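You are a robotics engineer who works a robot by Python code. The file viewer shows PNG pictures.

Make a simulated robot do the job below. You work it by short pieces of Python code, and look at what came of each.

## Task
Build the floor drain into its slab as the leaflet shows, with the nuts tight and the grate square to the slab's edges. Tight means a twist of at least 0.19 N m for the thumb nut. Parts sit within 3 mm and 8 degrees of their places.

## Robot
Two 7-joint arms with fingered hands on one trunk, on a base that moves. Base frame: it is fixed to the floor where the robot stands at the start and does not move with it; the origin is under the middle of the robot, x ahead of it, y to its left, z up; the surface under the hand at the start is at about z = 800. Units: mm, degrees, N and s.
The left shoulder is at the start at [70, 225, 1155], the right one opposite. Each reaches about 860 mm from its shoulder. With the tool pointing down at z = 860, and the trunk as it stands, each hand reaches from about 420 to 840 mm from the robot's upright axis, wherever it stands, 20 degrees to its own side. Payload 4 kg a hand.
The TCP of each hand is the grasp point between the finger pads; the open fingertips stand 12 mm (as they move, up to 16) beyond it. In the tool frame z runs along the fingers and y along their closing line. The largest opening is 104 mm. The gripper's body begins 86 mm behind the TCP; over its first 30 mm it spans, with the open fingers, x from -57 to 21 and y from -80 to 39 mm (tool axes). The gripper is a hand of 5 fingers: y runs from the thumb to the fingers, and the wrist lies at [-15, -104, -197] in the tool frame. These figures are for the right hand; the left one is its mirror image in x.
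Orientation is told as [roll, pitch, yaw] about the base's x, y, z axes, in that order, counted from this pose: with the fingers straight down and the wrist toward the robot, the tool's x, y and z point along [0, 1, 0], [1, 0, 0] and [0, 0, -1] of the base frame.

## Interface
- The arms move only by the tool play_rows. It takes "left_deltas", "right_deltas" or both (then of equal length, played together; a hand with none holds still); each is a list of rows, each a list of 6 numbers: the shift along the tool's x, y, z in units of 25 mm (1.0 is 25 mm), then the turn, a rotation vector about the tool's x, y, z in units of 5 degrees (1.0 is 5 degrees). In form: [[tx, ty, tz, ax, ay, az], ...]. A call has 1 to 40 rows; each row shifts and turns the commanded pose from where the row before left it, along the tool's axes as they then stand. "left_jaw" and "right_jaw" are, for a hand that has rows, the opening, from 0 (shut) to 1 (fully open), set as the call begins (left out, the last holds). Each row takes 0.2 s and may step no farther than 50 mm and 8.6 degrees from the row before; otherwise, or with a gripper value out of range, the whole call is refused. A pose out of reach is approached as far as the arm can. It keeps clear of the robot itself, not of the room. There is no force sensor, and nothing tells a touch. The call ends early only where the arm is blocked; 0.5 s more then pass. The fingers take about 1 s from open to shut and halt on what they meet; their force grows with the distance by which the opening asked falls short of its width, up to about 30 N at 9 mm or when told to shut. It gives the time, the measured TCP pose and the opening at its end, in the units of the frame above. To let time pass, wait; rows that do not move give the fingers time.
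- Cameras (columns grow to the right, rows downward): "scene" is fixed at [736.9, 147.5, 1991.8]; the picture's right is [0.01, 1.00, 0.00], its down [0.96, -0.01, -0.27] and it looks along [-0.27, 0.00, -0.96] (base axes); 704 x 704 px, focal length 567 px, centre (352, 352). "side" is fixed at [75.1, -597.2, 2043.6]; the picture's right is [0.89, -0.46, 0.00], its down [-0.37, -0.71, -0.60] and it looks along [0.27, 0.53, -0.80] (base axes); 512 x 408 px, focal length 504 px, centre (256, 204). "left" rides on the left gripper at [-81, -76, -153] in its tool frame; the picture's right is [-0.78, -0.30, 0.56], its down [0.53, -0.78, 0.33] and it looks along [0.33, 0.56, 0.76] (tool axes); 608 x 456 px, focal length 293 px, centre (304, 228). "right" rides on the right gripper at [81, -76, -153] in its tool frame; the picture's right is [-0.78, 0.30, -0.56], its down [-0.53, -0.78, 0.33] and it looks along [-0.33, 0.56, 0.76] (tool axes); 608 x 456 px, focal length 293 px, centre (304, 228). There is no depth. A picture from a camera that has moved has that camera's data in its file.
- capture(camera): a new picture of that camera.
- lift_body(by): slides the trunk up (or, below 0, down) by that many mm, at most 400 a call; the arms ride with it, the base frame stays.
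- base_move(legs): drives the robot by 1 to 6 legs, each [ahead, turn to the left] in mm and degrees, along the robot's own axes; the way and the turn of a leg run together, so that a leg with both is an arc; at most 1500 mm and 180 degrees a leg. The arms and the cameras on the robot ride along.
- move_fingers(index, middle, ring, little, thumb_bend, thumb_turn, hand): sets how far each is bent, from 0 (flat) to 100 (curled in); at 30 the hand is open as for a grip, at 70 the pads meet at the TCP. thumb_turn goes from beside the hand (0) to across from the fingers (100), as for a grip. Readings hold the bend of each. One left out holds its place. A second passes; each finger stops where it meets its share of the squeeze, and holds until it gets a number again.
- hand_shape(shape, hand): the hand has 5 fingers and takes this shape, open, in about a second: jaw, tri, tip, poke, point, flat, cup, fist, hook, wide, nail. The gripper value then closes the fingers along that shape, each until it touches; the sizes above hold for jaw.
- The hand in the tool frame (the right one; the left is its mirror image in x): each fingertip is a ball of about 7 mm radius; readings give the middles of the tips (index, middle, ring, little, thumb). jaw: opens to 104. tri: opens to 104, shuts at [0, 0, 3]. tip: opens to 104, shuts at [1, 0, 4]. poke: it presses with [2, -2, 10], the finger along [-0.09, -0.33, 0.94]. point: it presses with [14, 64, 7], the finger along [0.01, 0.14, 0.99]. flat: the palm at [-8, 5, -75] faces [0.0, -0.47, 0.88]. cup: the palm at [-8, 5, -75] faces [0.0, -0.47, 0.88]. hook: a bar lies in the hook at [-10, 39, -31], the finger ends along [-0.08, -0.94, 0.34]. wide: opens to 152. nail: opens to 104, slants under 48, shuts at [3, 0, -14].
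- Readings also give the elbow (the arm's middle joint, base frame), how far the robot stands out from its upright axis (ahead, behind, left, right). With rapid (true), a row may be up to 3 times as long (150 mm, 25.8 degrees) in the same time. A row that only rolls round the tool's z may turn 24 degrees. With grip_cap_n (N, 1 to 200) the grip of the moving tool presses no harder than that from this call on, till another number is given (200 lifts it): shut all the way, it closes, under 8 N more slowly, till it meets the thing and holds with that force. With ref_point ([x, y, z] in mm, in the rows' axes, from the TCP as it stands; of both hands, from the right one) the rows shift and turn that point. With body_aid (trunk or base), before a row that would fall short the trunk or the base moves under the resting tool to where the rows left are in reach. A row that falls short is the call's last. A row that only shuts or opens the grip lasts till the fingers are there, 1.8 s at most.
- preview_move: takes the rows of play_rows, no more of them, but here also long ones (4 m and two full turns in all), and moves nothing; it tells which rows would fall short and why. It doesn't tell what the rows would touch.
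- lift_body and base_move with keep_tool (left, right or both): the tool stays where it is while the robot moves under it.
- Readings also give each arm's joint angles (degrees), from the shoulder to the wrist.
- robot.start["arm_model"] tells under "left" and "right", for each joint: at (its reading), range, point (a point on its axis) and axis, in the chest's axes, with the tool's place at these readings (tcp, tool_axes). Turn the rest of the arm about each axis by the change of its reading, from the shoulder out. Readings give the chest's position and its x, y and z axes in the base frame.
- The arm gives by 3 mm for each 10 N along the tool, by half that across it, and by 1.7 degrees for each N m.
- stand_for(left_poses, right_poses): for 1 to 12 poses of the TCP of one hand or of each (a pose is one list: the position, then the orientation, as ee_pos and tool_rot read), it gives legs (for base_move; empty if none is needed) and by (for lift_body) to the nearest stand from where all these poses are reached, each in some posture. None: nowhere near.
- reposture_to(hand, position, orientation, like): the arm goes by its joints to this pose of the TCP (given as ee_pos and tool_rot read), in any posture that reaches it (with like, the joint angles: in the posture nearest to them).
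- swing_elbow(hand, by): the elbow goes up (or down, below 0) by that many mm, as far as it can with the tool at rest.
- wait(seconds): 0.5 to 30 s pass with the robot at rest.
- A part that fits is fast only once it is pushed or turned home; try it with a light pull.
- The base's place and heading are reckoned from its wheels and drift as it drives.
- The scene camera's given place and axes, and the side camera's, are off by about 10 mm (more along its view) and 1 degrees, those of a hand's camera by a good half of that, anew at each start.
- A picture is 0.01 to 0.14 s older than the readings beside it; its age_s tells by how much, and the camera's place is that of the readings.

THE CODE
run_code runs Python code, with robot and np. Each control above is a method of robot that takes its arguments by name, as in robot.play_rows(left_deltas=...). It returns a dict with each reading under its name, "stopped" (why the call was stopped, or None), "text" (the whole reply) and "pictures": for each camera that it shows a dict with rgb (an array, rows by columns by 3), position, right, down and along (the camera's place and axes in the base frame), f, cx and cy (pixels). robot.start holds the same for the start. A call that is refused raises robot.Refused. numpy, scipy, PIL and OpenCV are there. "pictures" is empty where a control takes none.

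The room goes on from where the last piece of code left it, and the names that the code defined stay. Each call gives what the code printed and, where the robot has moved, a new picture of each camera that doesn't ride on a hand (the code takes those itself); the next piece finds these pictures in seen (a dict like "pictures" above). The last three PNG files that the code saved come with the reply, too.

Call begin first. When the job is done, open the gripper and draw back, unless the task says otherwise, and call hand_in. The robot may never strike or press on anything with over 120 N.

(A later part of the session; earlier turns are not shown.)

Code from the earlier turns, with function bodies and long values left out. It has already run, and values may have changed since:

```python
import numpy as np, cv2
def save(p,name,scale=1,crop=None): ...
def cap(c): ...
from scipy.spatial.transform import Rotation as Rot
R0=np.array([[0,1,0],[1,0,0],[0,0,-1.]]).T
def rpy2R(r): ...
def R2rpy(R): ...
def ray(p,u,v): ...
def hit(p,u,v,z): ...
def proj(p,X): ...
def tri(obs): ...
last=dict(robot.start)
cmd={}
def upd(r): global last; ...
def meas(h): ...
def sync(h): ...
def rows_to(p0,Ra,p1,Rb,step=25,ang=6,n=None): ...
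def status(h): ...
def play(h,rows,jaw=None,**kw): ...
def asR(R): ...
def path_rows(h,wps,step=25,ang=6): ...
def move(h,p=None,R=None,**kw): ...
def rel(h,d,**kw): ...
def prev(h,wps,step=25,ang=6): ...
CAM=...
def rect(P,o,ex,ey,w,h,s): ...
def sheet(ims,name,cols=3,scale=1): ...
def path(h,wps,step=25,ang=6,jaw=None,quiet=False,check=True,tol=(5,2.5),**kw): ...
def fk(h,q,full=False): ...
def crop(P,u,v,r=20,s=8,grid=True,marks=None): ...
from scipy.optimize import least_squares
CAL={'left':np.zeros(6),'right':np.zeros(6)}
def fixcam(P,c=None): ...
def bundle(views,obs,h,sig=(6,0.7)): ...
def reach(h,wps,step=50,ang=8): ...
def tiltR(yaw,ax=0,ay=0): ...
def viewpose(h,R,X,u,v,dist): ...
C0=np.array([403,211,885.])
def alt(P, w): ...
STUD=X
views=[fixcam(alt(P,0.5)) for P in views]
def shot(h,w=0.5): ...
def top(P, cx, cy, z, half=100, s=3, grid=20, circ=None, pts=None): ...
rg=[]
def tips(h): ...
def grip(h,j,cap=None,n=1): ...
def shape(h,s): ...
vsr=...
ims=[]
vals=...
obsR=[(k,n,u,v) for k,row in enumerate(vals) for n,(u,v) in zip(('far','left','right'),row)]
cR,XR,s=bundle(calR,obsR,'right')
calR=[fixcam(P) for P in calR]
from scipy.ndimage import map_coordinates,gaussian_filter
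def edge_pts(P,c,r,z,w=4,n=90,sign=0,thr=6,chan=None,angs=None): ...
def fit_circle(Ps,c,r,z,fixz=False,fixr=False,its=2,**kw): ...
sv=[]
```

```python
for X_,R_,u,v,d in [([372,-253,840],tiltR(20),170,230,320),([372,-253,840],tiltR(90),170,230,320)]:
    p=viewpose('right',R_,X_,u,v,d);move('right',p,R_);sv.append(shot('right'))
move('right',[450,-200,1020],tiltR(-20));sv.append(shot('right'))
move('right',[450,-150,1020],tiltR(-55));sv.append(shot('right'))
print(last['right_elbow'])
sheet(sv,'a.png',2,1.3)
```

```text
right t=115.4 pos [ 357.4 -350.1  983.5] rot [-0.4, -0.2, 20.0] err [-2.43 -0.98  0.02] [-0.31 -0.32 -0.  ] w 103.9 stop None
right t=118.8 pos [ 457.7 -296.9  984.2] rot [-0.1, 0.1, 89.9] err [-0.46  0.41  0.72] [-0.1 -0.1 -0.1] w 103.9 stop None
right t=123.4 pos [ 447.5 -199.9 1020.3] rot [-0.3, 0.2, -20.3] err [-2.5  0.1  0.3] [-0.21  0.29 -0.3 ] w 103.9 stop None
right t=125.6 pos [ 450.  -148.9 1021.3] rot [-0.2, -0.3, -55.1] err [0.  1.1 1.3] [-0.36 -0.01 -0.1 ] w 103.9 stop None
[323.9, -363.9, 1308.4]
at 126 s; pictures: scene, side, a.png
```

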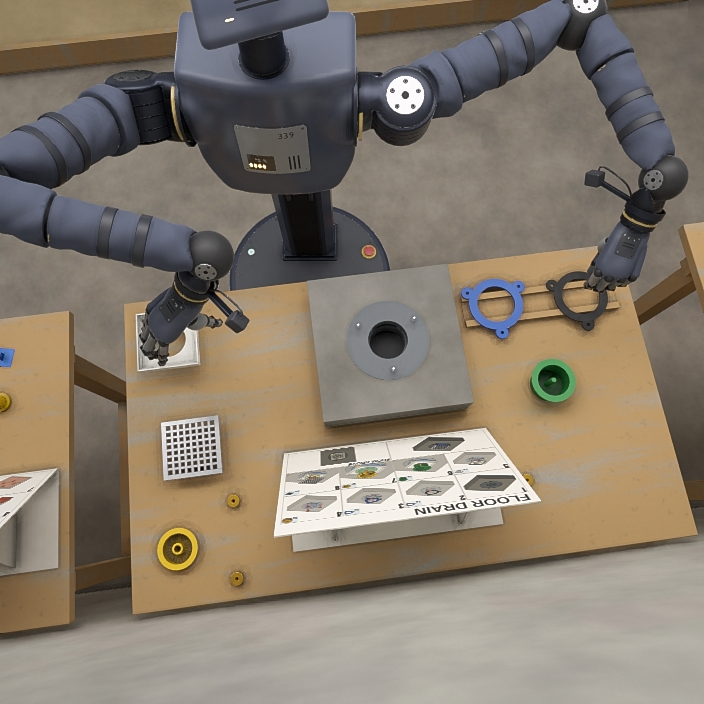

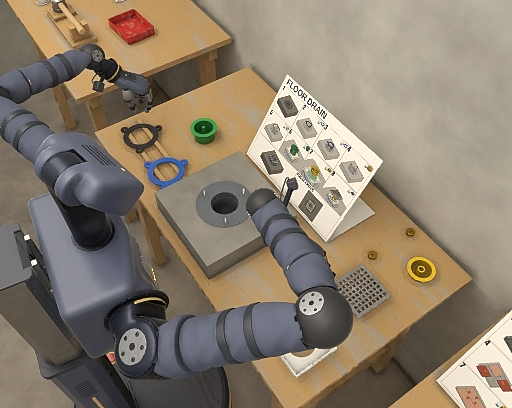

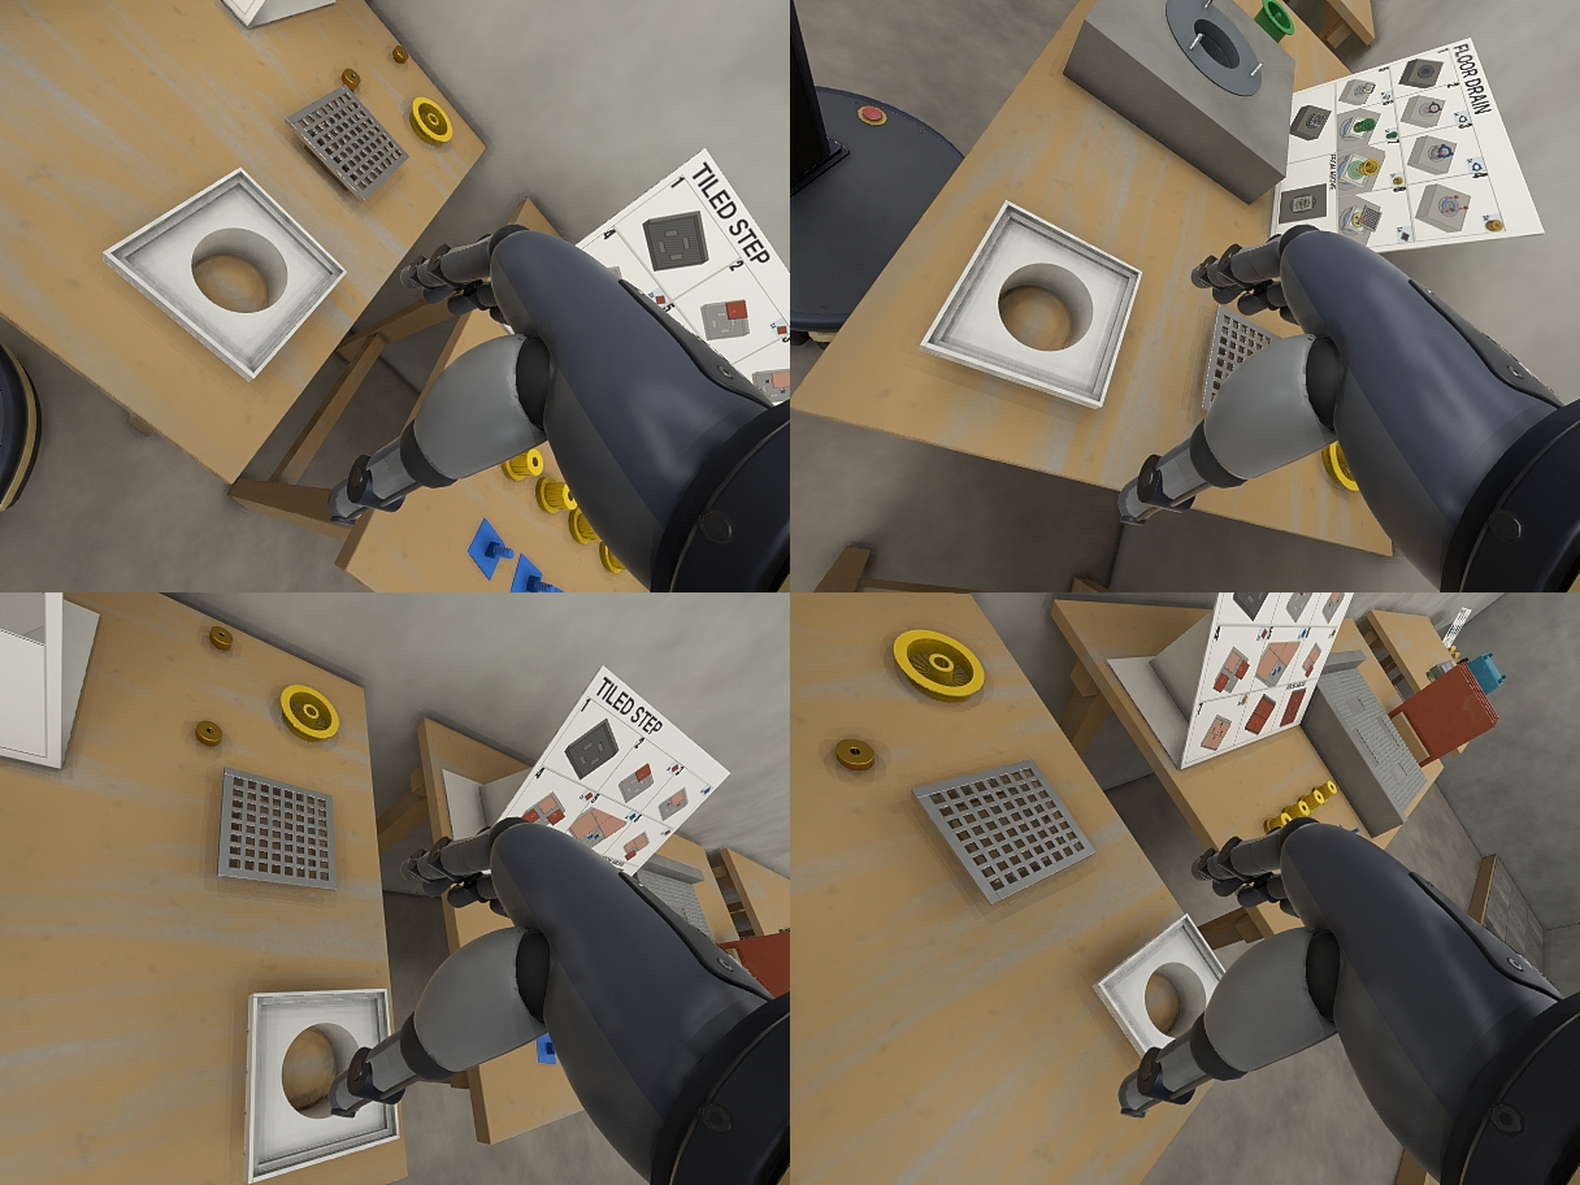

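```python
print('nb leaflet',tri([(sv[0],542,114.6),(sv[2],464.6,55.4)]))
move('right',[450,-150,1040],tiltR(20))
def ears(Ps,c,a0,z,sign=1,chan=None,fixz=True):
    o=[]
    for k in range(3):
        a=a0+120*k;e=np.array(c)+66*np.array([np.cos(np.radians(a)),np.sin(np.radians(a))])
        x,r,n=fit_circle(Ps,e,13.5,z,fixz=fixz,w=3,sign=sign,angs=np.arange(a-110,a+111,5),chan=chan);print(x,r,n);o.append(x[:2])
    o=np.array(o);cc=o.mean(0);an=np.mean([(np.degrees(np.arctan2(*(p-cc)[::-1]))-120*k-a0+180)%360-180+a0 for k,p in enumerate(o)])
    print('centre',cc,'angle',an,'rad',np.linalg.norm(o-cc,axis=1));return cc,an
gc,ga=ears(rg[:3],(288.1,640.4),7.7,815.5)
so=np.array([(STUD[n]+XR[n])/2 for n in ('far','left','right')]);SC=so.mean(0)
SA=np.mean([(np.degrees(np.arctan2(*(p-SC)[1::-1]))-120*k+180)%360-180 for k,p in enumerate(so)]);print(SC,SA,np.linalg.norm((so-SC)[:,:2],axis=1))
def servo(h,p,R=None,tol=0.6,its=3,w=0.5,quiet=False,**kw):
    # go to p, then take out the steady error against the measured pose
    p=np.array(p,float);R=cmd[h][1] if R is None else asR(R)
    move(h,p,R,quiet=True,**kw)
    for i in range(its):
        upd(robot.wait(seconds=w));pm,Rm=meas(h);e=p-pm
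        if np.linalg.norm(e)<tol: break
        rows=rows_to(pm,Rm,p,R,n=1);play(h,rows);cmd[h]=(p,R)
    if not quiet: status(h)
shape('left','wide');grip('left',0.89)
Rg=tiltR(ga-35.7-5)
pg=np.array([gc[0],gc[1],811])-Rg@np.array([5,0,0])
servo('left',pg+[0,0,35],Rg);tips('left')
P=shot('left');save(P,'a.png',2)
def wtips(h):
    p,R=meas(h);return p+np.array(last[h+'_fingertips'])@R.T
print(wtips('left'))
save(top(rg[1],gc[0],gc[1],815,circ=[(t[0],t[1],7) for t in wtips('left')]),'b.png')
```

```text
nb leaflet (array([ 804.73, -442.15, 1068.25]), [array([ 1. , -0.4]), array([-0.9,  0.6])])
right t=129.0 pos [ 449.  -150.6 1038.6] rot [-0.4, 0.1, 20.0] err [-1.  -0.6 -1.4] [-0.41 -0.04  0.  ] w 103.9 stop None
[354.43 649.18  13.69 815.5 ] 0.20012399533502467 135
[247.85 692.69  13.81 815.5 ] 0.20916001442798127 135
[263.26 578.82  13.95 815.5 ] 0.39083516806002017 110
centre [288.51 640.23] angle 7.7203319302193 rad [66.52 66.38 66.4 ]
[404.08 211.71 897.  ] 7.711506731061434 [66.32 66.24 66.29]
left t=136.1 pos [285.6 638.  847.1] rot [0.2, 0.0, -33.0] err [-0.19  1.97  1.1 ] [ 0.17 -0.11 -0.02] w 135.7 stop None
wide w 135.7 bend [21.0, 21.0, 19.0, 11.0, 0.0, 100.0]
[[-6.0, 73.3, -7.5], [11.1, 74.6, -6.5], [27.6, 74.8, -10.1], [43.8, 70.4, -30.2], [0.2, -74.8, -8.1]]
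[[343.89 593.02 854.58]
 [354.3  606.66 853.64]
 [363.45 620.38 857.3 ]
 [368.54 636.3  877.45]
 [223.06 678.88 855.2 ]]
at 137 s; pictures: scene, side, a.png, b.png
```

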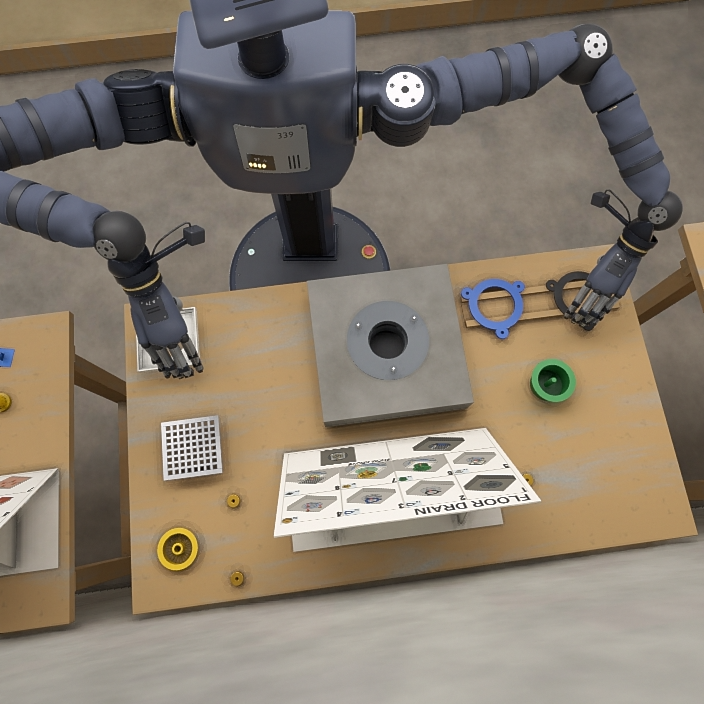

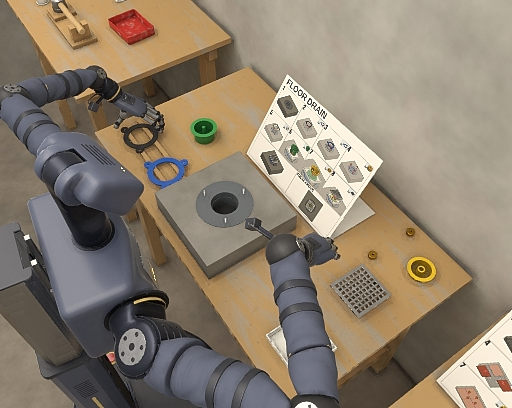

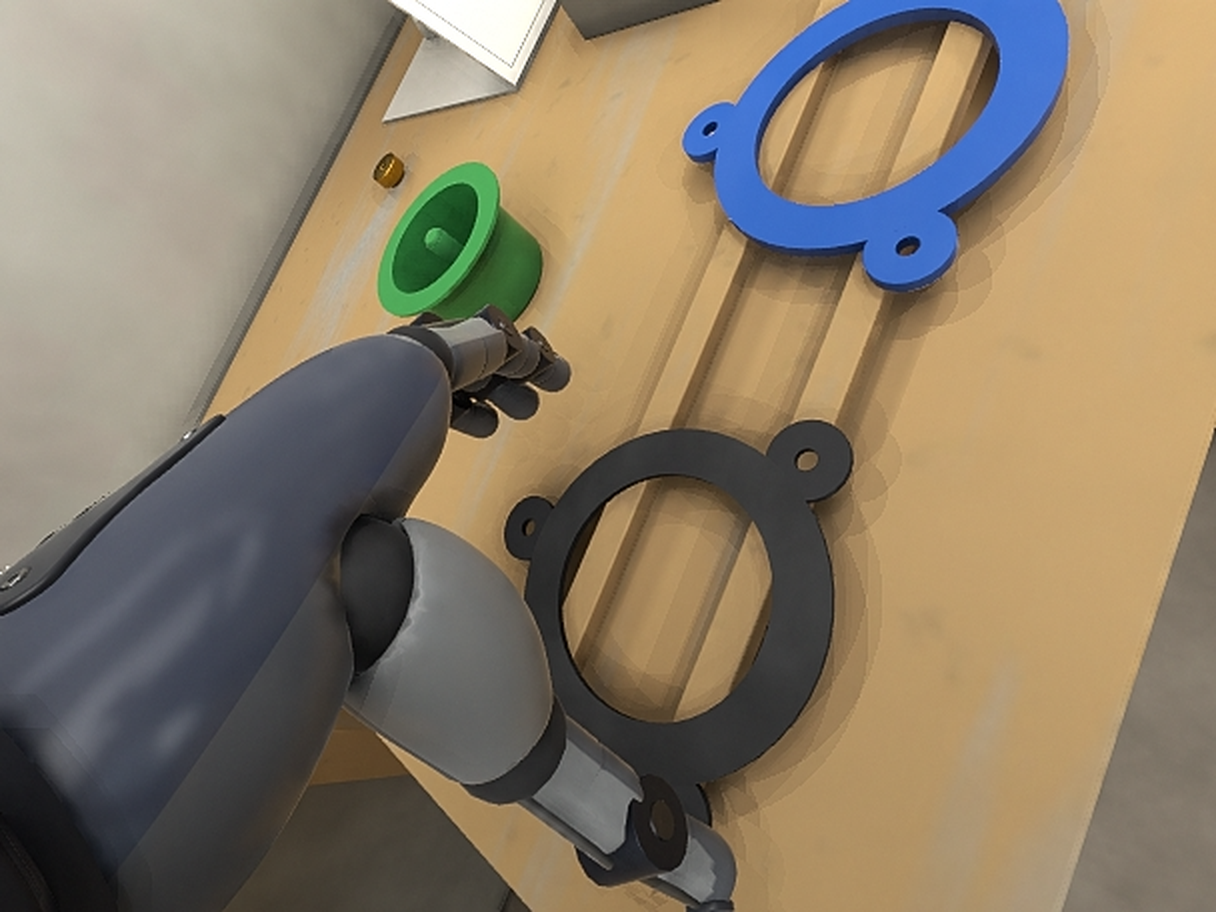

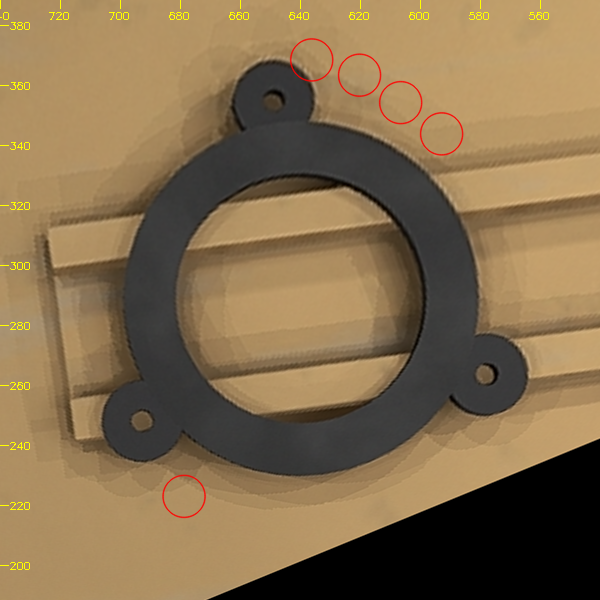

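```python
def campos(P,z=815.5):
    x,r,n=fit_circle([P],gc,58.85,z,fixr=True,sign=1,angs=np.arange(-200,-10,3));return x
for i in range(5):
    if i in(2,3): play('left',[[0,0,-0.08,0,0,0],[0,0,0.08,0,0,0]])
    P=shot('left');print(P['raw']['tp'],alt(P['raw'],1)['tp'],fk('left',P['q'])[0]+P['cp'],'gasket',campos(P))
```

```text
[285.7 638.  847.1] [286.38 637.07 845.5 ] [286.42 636.34 846.61] gasket [287.87 641.4   58.85 816.74]
[285.7 638.  847.1] [286.37 637.07 845.49] [286.42 636.34 846.61] gasket [287.9  641.38  58.85 816.7 ]
[285.5 635.7 844.2] [286.21 635.14 845.23] [286.39 636.61 846.73] gasket [287.49 640.01  58.85 815.53]
[285.5 635.9 844.1] [286.23 635.44 845.15] [286.57 636.15 845.99] gasket [287.44 640.02  58.85 815.53]
[285.5 636.  844.1] [286.12 635.46 845.14] [286.57 636.05 845.99] gasket [287.42 640.12  58.85 815.6 ]
at 141 s; pictures: scene, side
```

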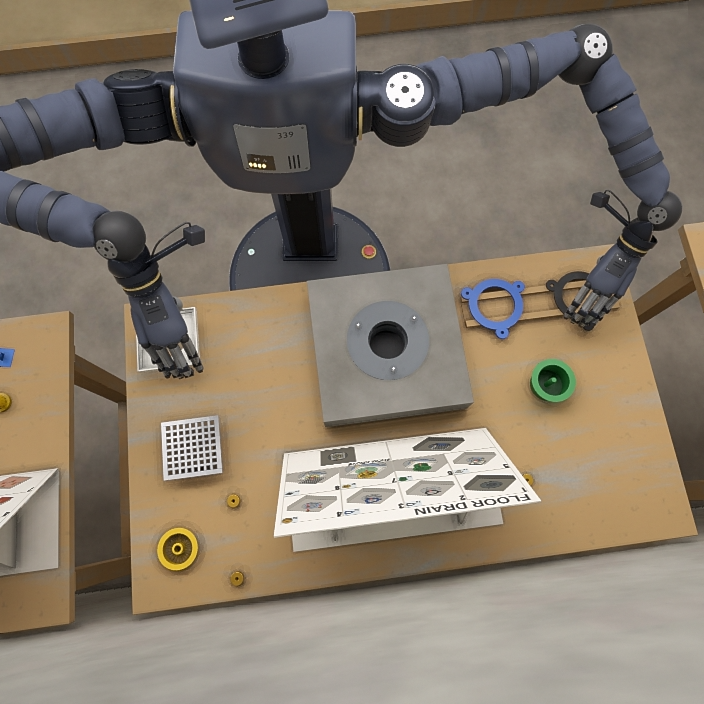

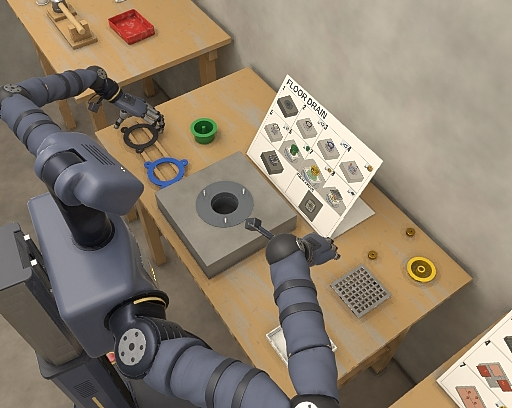

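```python
rel('left',[0,0,-34.5],step=8)
P1=shot('left')
grip('left',0.70,cap=8);upd(robot.wait(seconds=1.0));tips('left');status('left');print(wtips('left'))
P2=shot('left')
sheet([crop(P1,330,300,150,3),crop(P2,330,300,150,3)],'a.png',2)
```

```text
left t=141.9 pos [285.2 637.5 810.5] rot [0.2, 0.1, -33.1] err [-0.59  1.47 -1.  ] [ 0.22 -0.03 -0.12] w 135.7 stop None
wide w 111.5 bend [27.0, 30.0, 33.0, 35.0, 15.0, 97.0]
[[-4.9, 62.2, 1.0], [11.1, 59.6, 2.8], [27.2, 56.2, -0.4], [43.0, 53.4, -16.4], [-0.1, -63.5, -0.9]]
left t=144.7 pos [286.4 635.9 812.8] rot [0.1, -0.2, -32.8] err [ 0.61 -0.13  1.3 ] [-0.02 -0.22  0.18] w 111.5 stop None
[[336.03 598.09 812.01]
 [342.52 612.94 810.23]
 [348.37 628.32 813.44]
 [354.52 643.12 829.46]
 [232.97 670.21 813.48]]
at 145 s; pictures: scene, side, a.png
```

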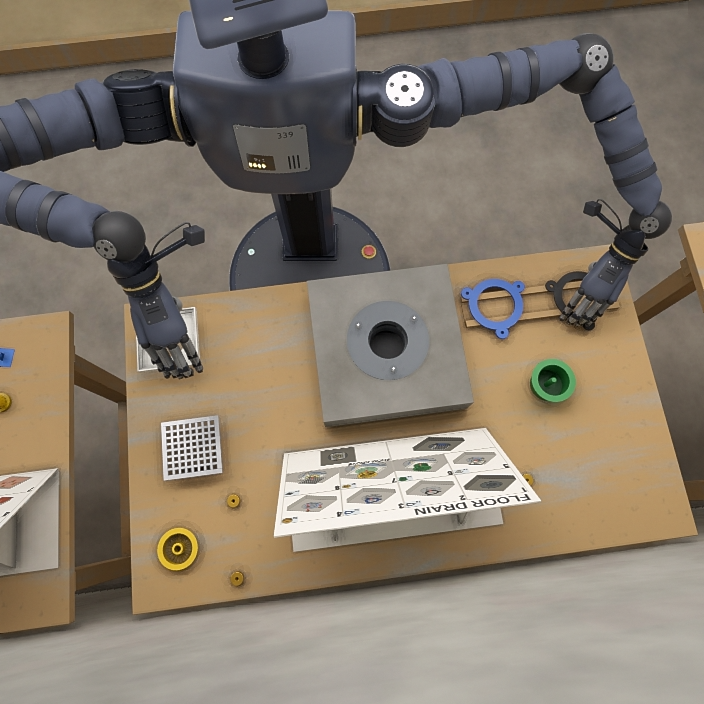

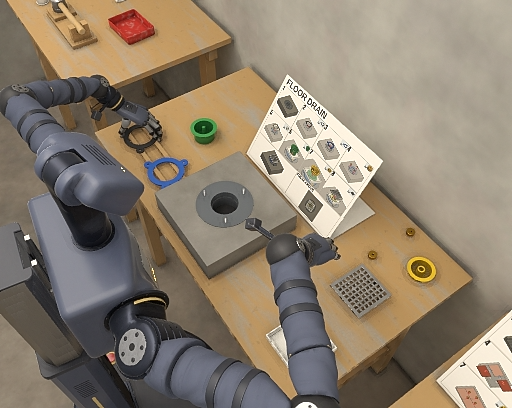

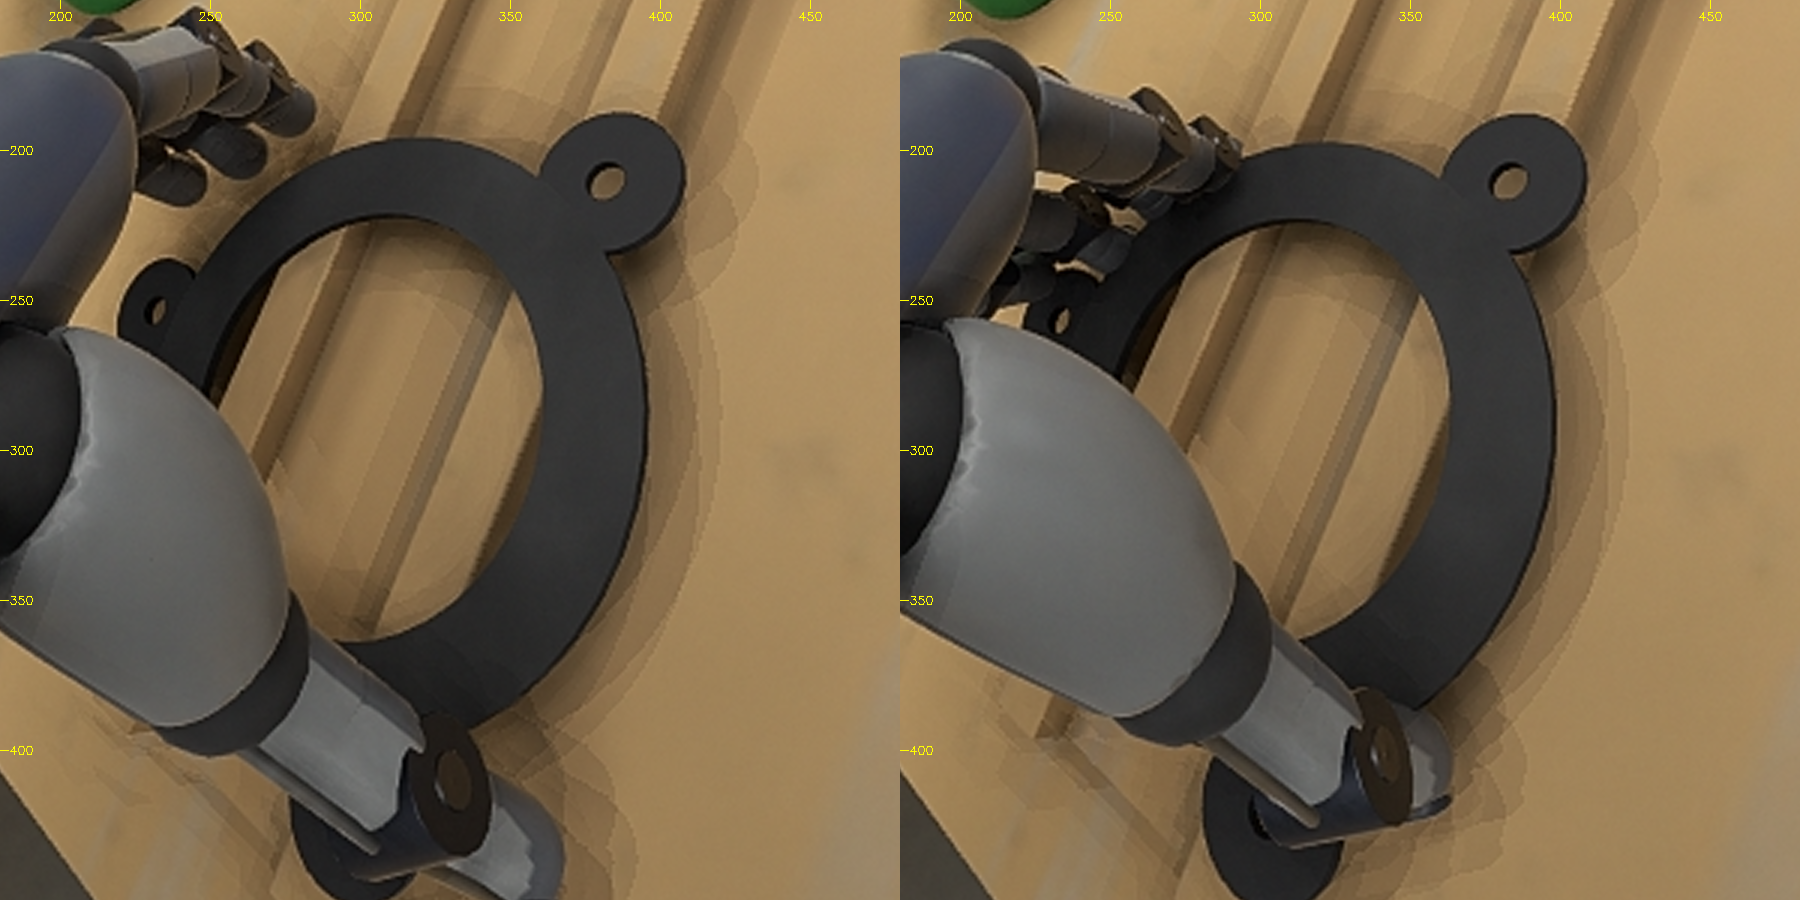

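```python
rel('left',[0,0,20],step=4)
P3=shot('left');tips('left')
rel('left',[0,0,110],step=15)
P4=shot('left');tips('left')
sheet([crop(P3,330,300,150,3),crop(P4,330,300,150,3)],'a.png',2)
```

```text
left t=146.6 pos [285.2 636.5 830.1] rot [0.2, 0.1, -33.0] err [-0.59  0.47 -1.4 ] [ 0.22 -0.03 -0.02] w 110.9 stop None
wide w 110.9 bend [28.0, 30.0, 33.0, 35.0, 16.0, 97.0]
[[-6.6, 61.3, 1.4], [10.7, 58.5, 2.9], [27.3, 54.6, 0.6], [43.0, 53.4, -16.4], [-0.1, -63.5, -0.9]]
left t=149.0 pos [286.4 636.8 941.1] rot [-0.1, -0.2, -33.1] err [ 0.61  0.77 -0.4 ] [-0.19 -0.11 -0.12] w 113.0 stop None
wide w 113.0 bend [29.0, 30.0, 33.0, 35.0, 15.0, 97.0]
[[-6.6, 61.3, 1.4], [11.5, 60.0, 2.6], [26.9, 55.4, -0.2], [43.0, 53.4, -16.4], [-0.7, -63.8, -1.9]]
at 150 s; pictures: scene, side, a.png
```

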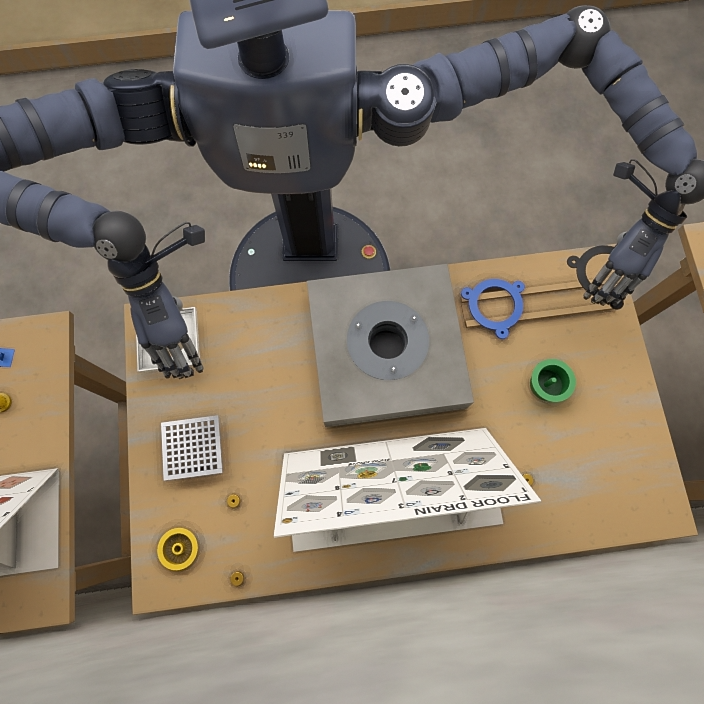

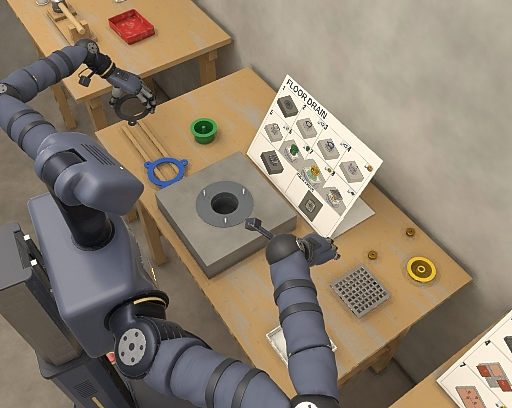

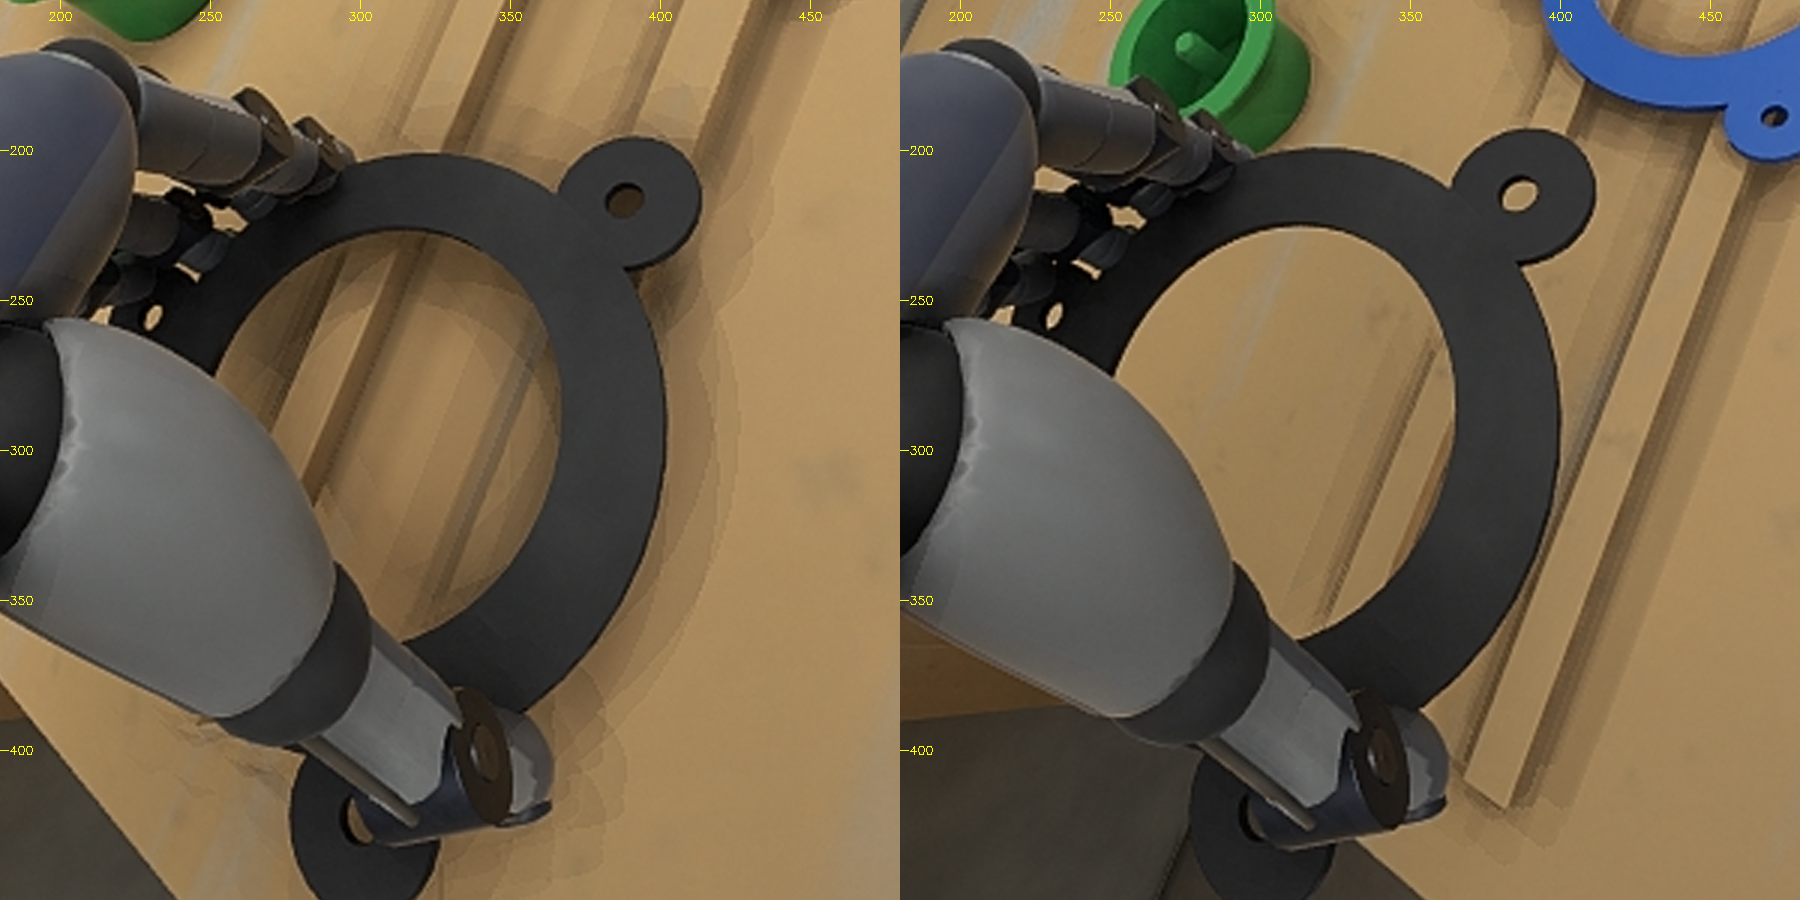

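```python
def ringmodel(ro=58.7,ri=41,re=13.7,rh=3.9,Rb=66.3):
    P=[];N=[];K=[]
    def add(c,r,a,sg,k):
        u=np.array([np.cos(np.radians(a)),np.sin(np.radians(a)),0]);P.append(np.array(c)+r*u);N.append(sg*u);K.append(k)
    for a in np.arange(0,360,3):
        if min(a%120,120-a%120)>14: add([0,0,0],ro,a,1,0)
        add([0,0,0],ri,a,-1,1)
    for k in range(3):
        c=[Rb*np.cos(np.radians(120*k)),Rb*np.sin(np.radians(120*k)),0]
        for a in np.arange(-105,106,7): add(c,re,120*k+a,1,2)
        for a in np.arange(0,360,30): add(c,rh,a,-1,3)
    return np.array(P),np.array(N),np.array(K)
def sil(model,t,p,R,cam):
    Pm,N,K=model;X=p+Pm@R.T;Nw=N@R.T
    vis=np.einsum('ij,ij->i',Nw,cam-X)>0
    Q=Pm.copy();Q[vis,2]-=t
    return Q
def fit_pose(Ps,model,t,p,R,chan=(1,1,1),sign=1,ws=(6,3,2),thr=8,masks=None,flat=False,fixz=False,verbose=True):
    p=np.array(p,float);R=np.array(R,float)
    G=[np.asarray(P['rgb']).astype(float)@np.array(chan,float)/np.abs(chan).sum() for P in Ps]
    for w in ws:
        D=[]
        for i,(P,g) in enumerate(zip(Ps,G)):
            Q=sil(model,t,p,R,P['position']);X=p+Q@R.T;Nw=model[1]@R.T
            m=proj(P,X);T=np.cross(R[:,2],Nw);tt=proj(P,X+T)-m;n=np.stack([tt[:,1],-tt[:,0]],1);n/=np.linalg.norm(n,axis=1)[:,None]
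            n*=np.sign(np.einsum('ij,ij->i',n,proj(P,X+Nw)-m))[:,None]
            ss=np.arange(-w,w+.01,.25);Z=m[:,None]+ss[None,:,None]*n[:,None]
            ok=(Z.min((1,2))>1)&(Z[...,0].max(1)<g.shape[1]-1)&(Z[...,1].max(1)<g.shape[0]-1)
            if masks and masks[i] is not None:
                mi=np.clip(m.astype(int),0,[g.shape[1]-1,g.shape[0]-1]);ok&=~masks[i][mi[:,1],mi[:,0]]
            pr=map_coordinates(g,[Z[...,1]-.5,Z[...,0]-.5],order=1,mode='nearest')
            d=np.gradient(gaussian_filter(pr,(0,2)),.25,axis=1);d=np.abs(d) if sign==0 else d*sign
            j=d.argmax(1);ok&=(d.max(1)>thr)&(j>0)&(j<len(ss)-1)
            D.append((P,Q[ok],(m+ss[j][:,None]*n)[ok],n[ok]))
        def res(x):
            Rn=Rot.from_rotvec(np.radians(x[3:6])).as_matrix()@R;o=[]
            for k,(P,Q,e,n) in enumerate(D):
                sh=x[6+3*(k-1):6+3*k] if k else np.zeros(3)
                o.append(np.einsum('ij,ij->i',proj(P,p+x[:3]+sh+Q@Rn.T)-e,n))
            return np.concatenate(o+[x[6:]*2,x[3:5]*1e3*flat,[x[2]*1e3*fixz]])
        s=least_squares(res,np.zeros(6+3*(len(D)-1)),loss='soft_l1',f_scale=0.4)
        p=p+s.x[:3];R=Rot.from_rotvec(np.radians(s.x[3:6])).as_matrix()@R
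    if verbose: print('fit',p,Rot.from_matrix(R).as_euler('xyz',degrees=True),'n',[len(d[1]) for d in D],'med',round(float(np.median(np.abs(s.fun))),2),'shift',s.x[6:])
    return p,R
def overlay(P,model,t,p,R,r=150,s=3,extra=None):
    m=proj(P,p+sil(model,t,p,R,P['position'])@R.T);c=proj(P,p)
    if extra is not None: m=np.vstack([m,proj(P,np.atleast_2d(extra))])
    return crop(P,c[0],c[1],r,s,marks=m)
def Rz(a): return Rot.from_euler('z',a,degrees=True).as_matrix()
def polymask(*polys,mirror=False):
    m=np.zeros((456,608),np.uint8)
    for q in polys: cv2.fillPoly(m,[np.array(q,np.int32)],1)
    return (m[:,::-1] if mirror else m)>0
HM=polymask([(0,150),(230,150),(302,185),(300,212),(262,240),(240,262),(268,285),(296,345),(325,378),(368,385),(372,430),(310,438),(280,402),(180,400),(150,456),(0,456)])
RM=ringmodel()
p,R=fit_pose([P1],RM,3,[gc[0],gc[1],815.5],Rz(ga),masks=[HM])
Tg=(P2['tR'].T@(p-P2['tp']),P2['tR'].T@R)
move('left',[395,330,945],step=15)
move('left',[402,208,935],step=15)
P=shot('left')
p,R=fit_pose([P],RM,3,P['tp']+P['tR']@Tg[0],P['tR']@Tg[1],masks=[HM],ws=(9,6,3,2))
save(overlay(P,RM,3,p,R,170,3,extra=so),'a.png')
for R_,u,v,d in [(tiltR(20,0,25),200,150,330),(tiltR(40,0,25),200,150,330),(tiltR(0,0,25),200,150,300),(tiltR(20,0,35),200,150,300)]:
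    q=viewpose('right',R_,SC,u,v,d);print(q,q+R_@CAM['right'][0],reach('right',[(q,R_)])[0])
```

```text
fit [288.98 641.58 816.85] [ 0.09 -0.5   7.9 ] n [149] med 0.26 shift []
left t=154.3 pos [393.5 330.1 946. ] rot [-0.1, -0.1, -33.1] err [-1.5  0.1  1. ] [-0.14 -0.03 -0.12] w 111.7 stop None
left t=156.6 pos [401.  208.7 936.7] rot [-0.1, -0.1, -33.1] err [-1.   0.7  1.7] [-0.14 -0.03 -0.12] w 111.7 stop None
fit [401.86 213.28 939.6 ] [ 4.02 -3.27  8.75] n [151] med 0.25 shift []
[338.44  35.71 951.56] [ 264.03   17.94 1124.46] True
[402.59  23.88 951.56] [ 338.75  -18.27 1124.46] True
[300.19  80.98 930.89] [ 224.19   89.73 1103.78] False
[352.5   49.67 907.67] [ 288.41    3.56 1079.46] True
at 157 s; pictures: scene, side, a.png
```

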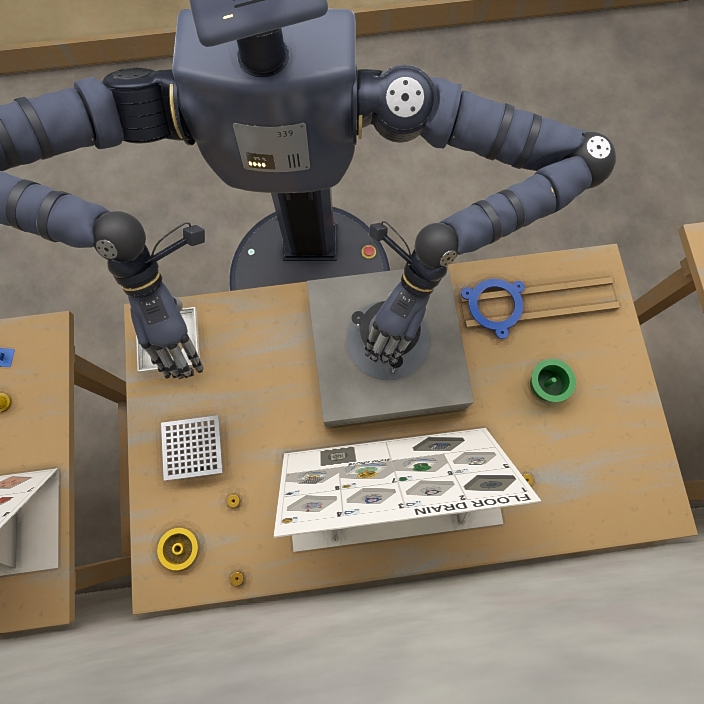

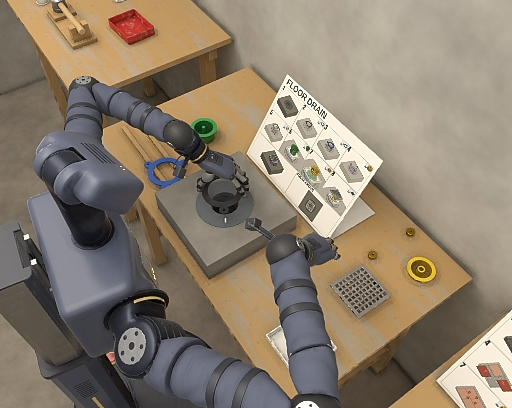

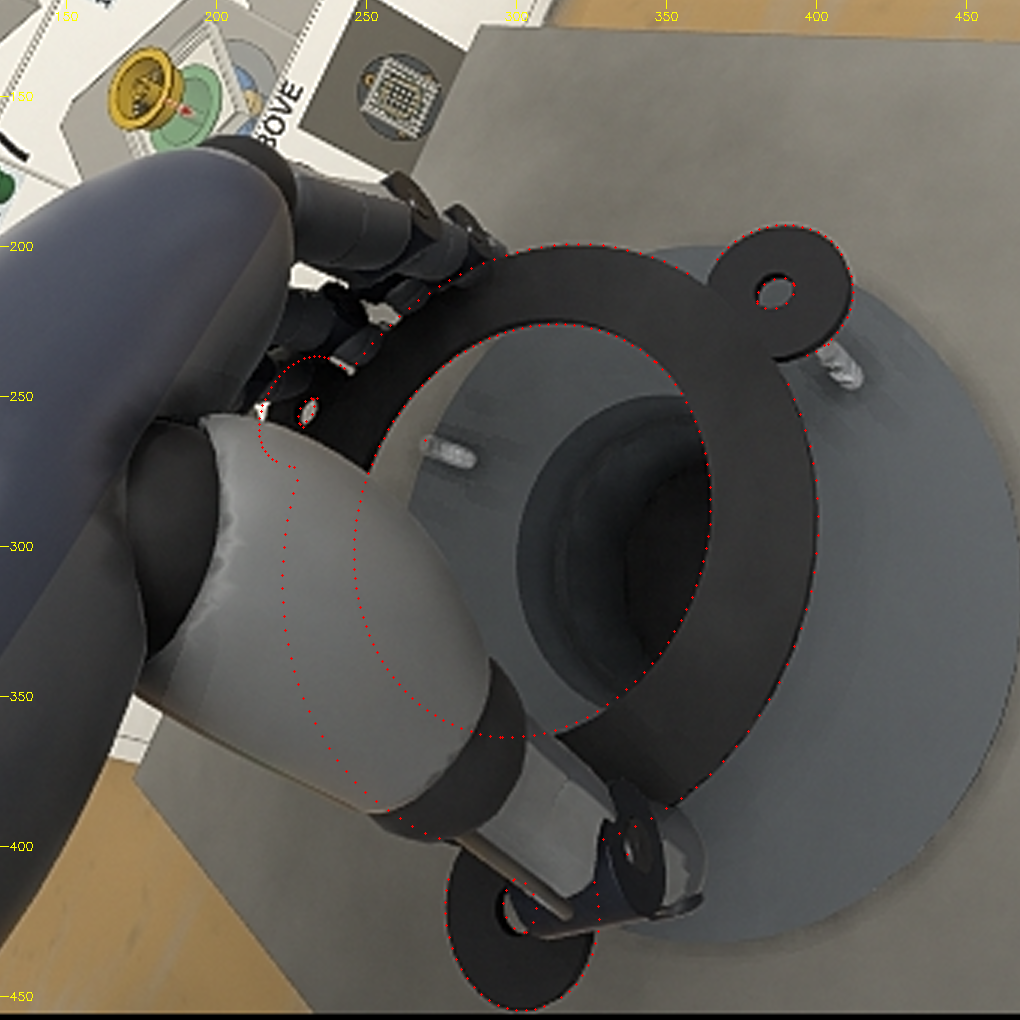

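```python
def lookpose(h,campos,X,u,v):
    d=np.array(X,float)-np.array(campos,float);d/=np.linalg.norm(d)
    dt=CAM[h][1]@np.array([(u-304)/293,(v-228)/293,1]);dt/=np.linalg.norm(dt)
    d0=R0@dt;yaw=np.degrees(np.arctan2(d[1],d[0])-np.arctan2(d0[1],d0[0]))
    R=tiltR(yaw);d1=R@dt;ax=np.cross(d1,d);ang=np.arctan2(np.linalg.norm(ax),d1@d)
    R=Rot.from_rotvec(ax/np.linalg.norm(ax)*ang).as_matrix()@R
    return np.array(campos)-R@CAM[h][0],R
def objmove(h,P,p,R,pt,Rt,**kw):
    # move the hand so that the held thing, seen at (p,R) in picture P, comes to (pt,Rt)
    dR=Rt@R.T;tp=np.array(pt)+dR@(P['tp']-p);tR=dR@P['tR']
    c0,R0_=cmd[h]
    return move(h,c0+(tp-P['tp']),dR@R0_,**kw)
def inhand(P,p,R): return (P['tR'].T@(p-P['tp']),P['tR'].T@R)
def held(P,T): return P['tp']+P['tR']@T[0],P['tR']@T[1]
Tg=inhand(P,p,R)
objmove('left',P,p,R,[SC[0],SC[1],912],Rz(SA),step=8,ang=2)
q,Rq=lookpose('right',[400,-40,1020],SC,230,90);print(q,R2rpy(Rq),reach('right',[(q,Rq)]))
```

```text
left t=158.4 pos [402.  207.3 908.6] rot [-4.9, -0.4, -34.4] err [-1.97  1.07  0.69] [ 0.14 -0.28 -0.27] w 111.2 stop None
[492.12  60.68 889.15] [  2.08 -15.    81.07] (True, 'every row is in reach\nright fingertips at the last pose, as now bent (base frame): [[495.0, 117.0, 900.0], [512.0, 116.0, 899.0], [529.0, 113.0, 903.0], [543.0, 103.0, 920.0], [483.0, 4.0, 871.0]]')
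at 158 s; pictures: scene, side
```

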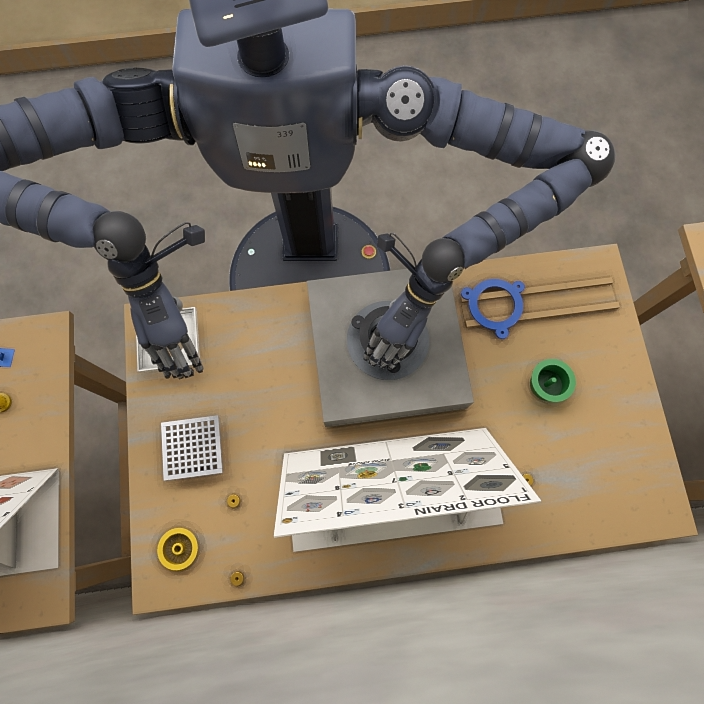

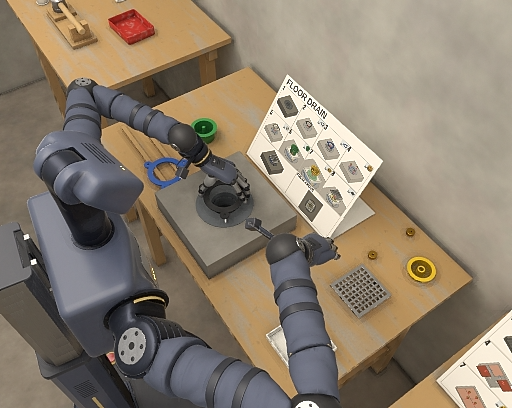

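```python
shape('right','fist')
q,Rq=lookpose('right',[410,-30,1050],SC,230,110);print(q,R2rpy(Rq))
path('right',[(q+[0,-40,70],Rq),(q,Rq)])
PR=shot('right');P=shot('left')
p,R=fit_pose([P],RM,3,*held(P,Tg),masks=[HM])
p2,R2=fit_pose([PR],RM,3,p,R,ws=(3,2))
sheet([overlay(P,RM,3,p,R,150,3,extra=so),overlay(PR,RM,3,p,R,90,5,extra=so)],'a.png',2)
```

```text
[495.66  69.39 913.87] [  1.16 -11.62  85.65]
right t=163.7 pos [495.6  69.5 911.1] rot [0.9, -11.4, 85.5] err [-0.06  0.11 -2.77] [-0.24 -0.24 -0.21] w 0.1 stop None
fit [405.28 212.18 912.07] [ 0.62 -0.24  7.61] n [135] med 0.25 shift []
fit [402.81 211.29 914.05] [0.55 0.21 8.23] n [188] med 0.26 shift []
at 165 s; pictures: scene, side, a.png
```

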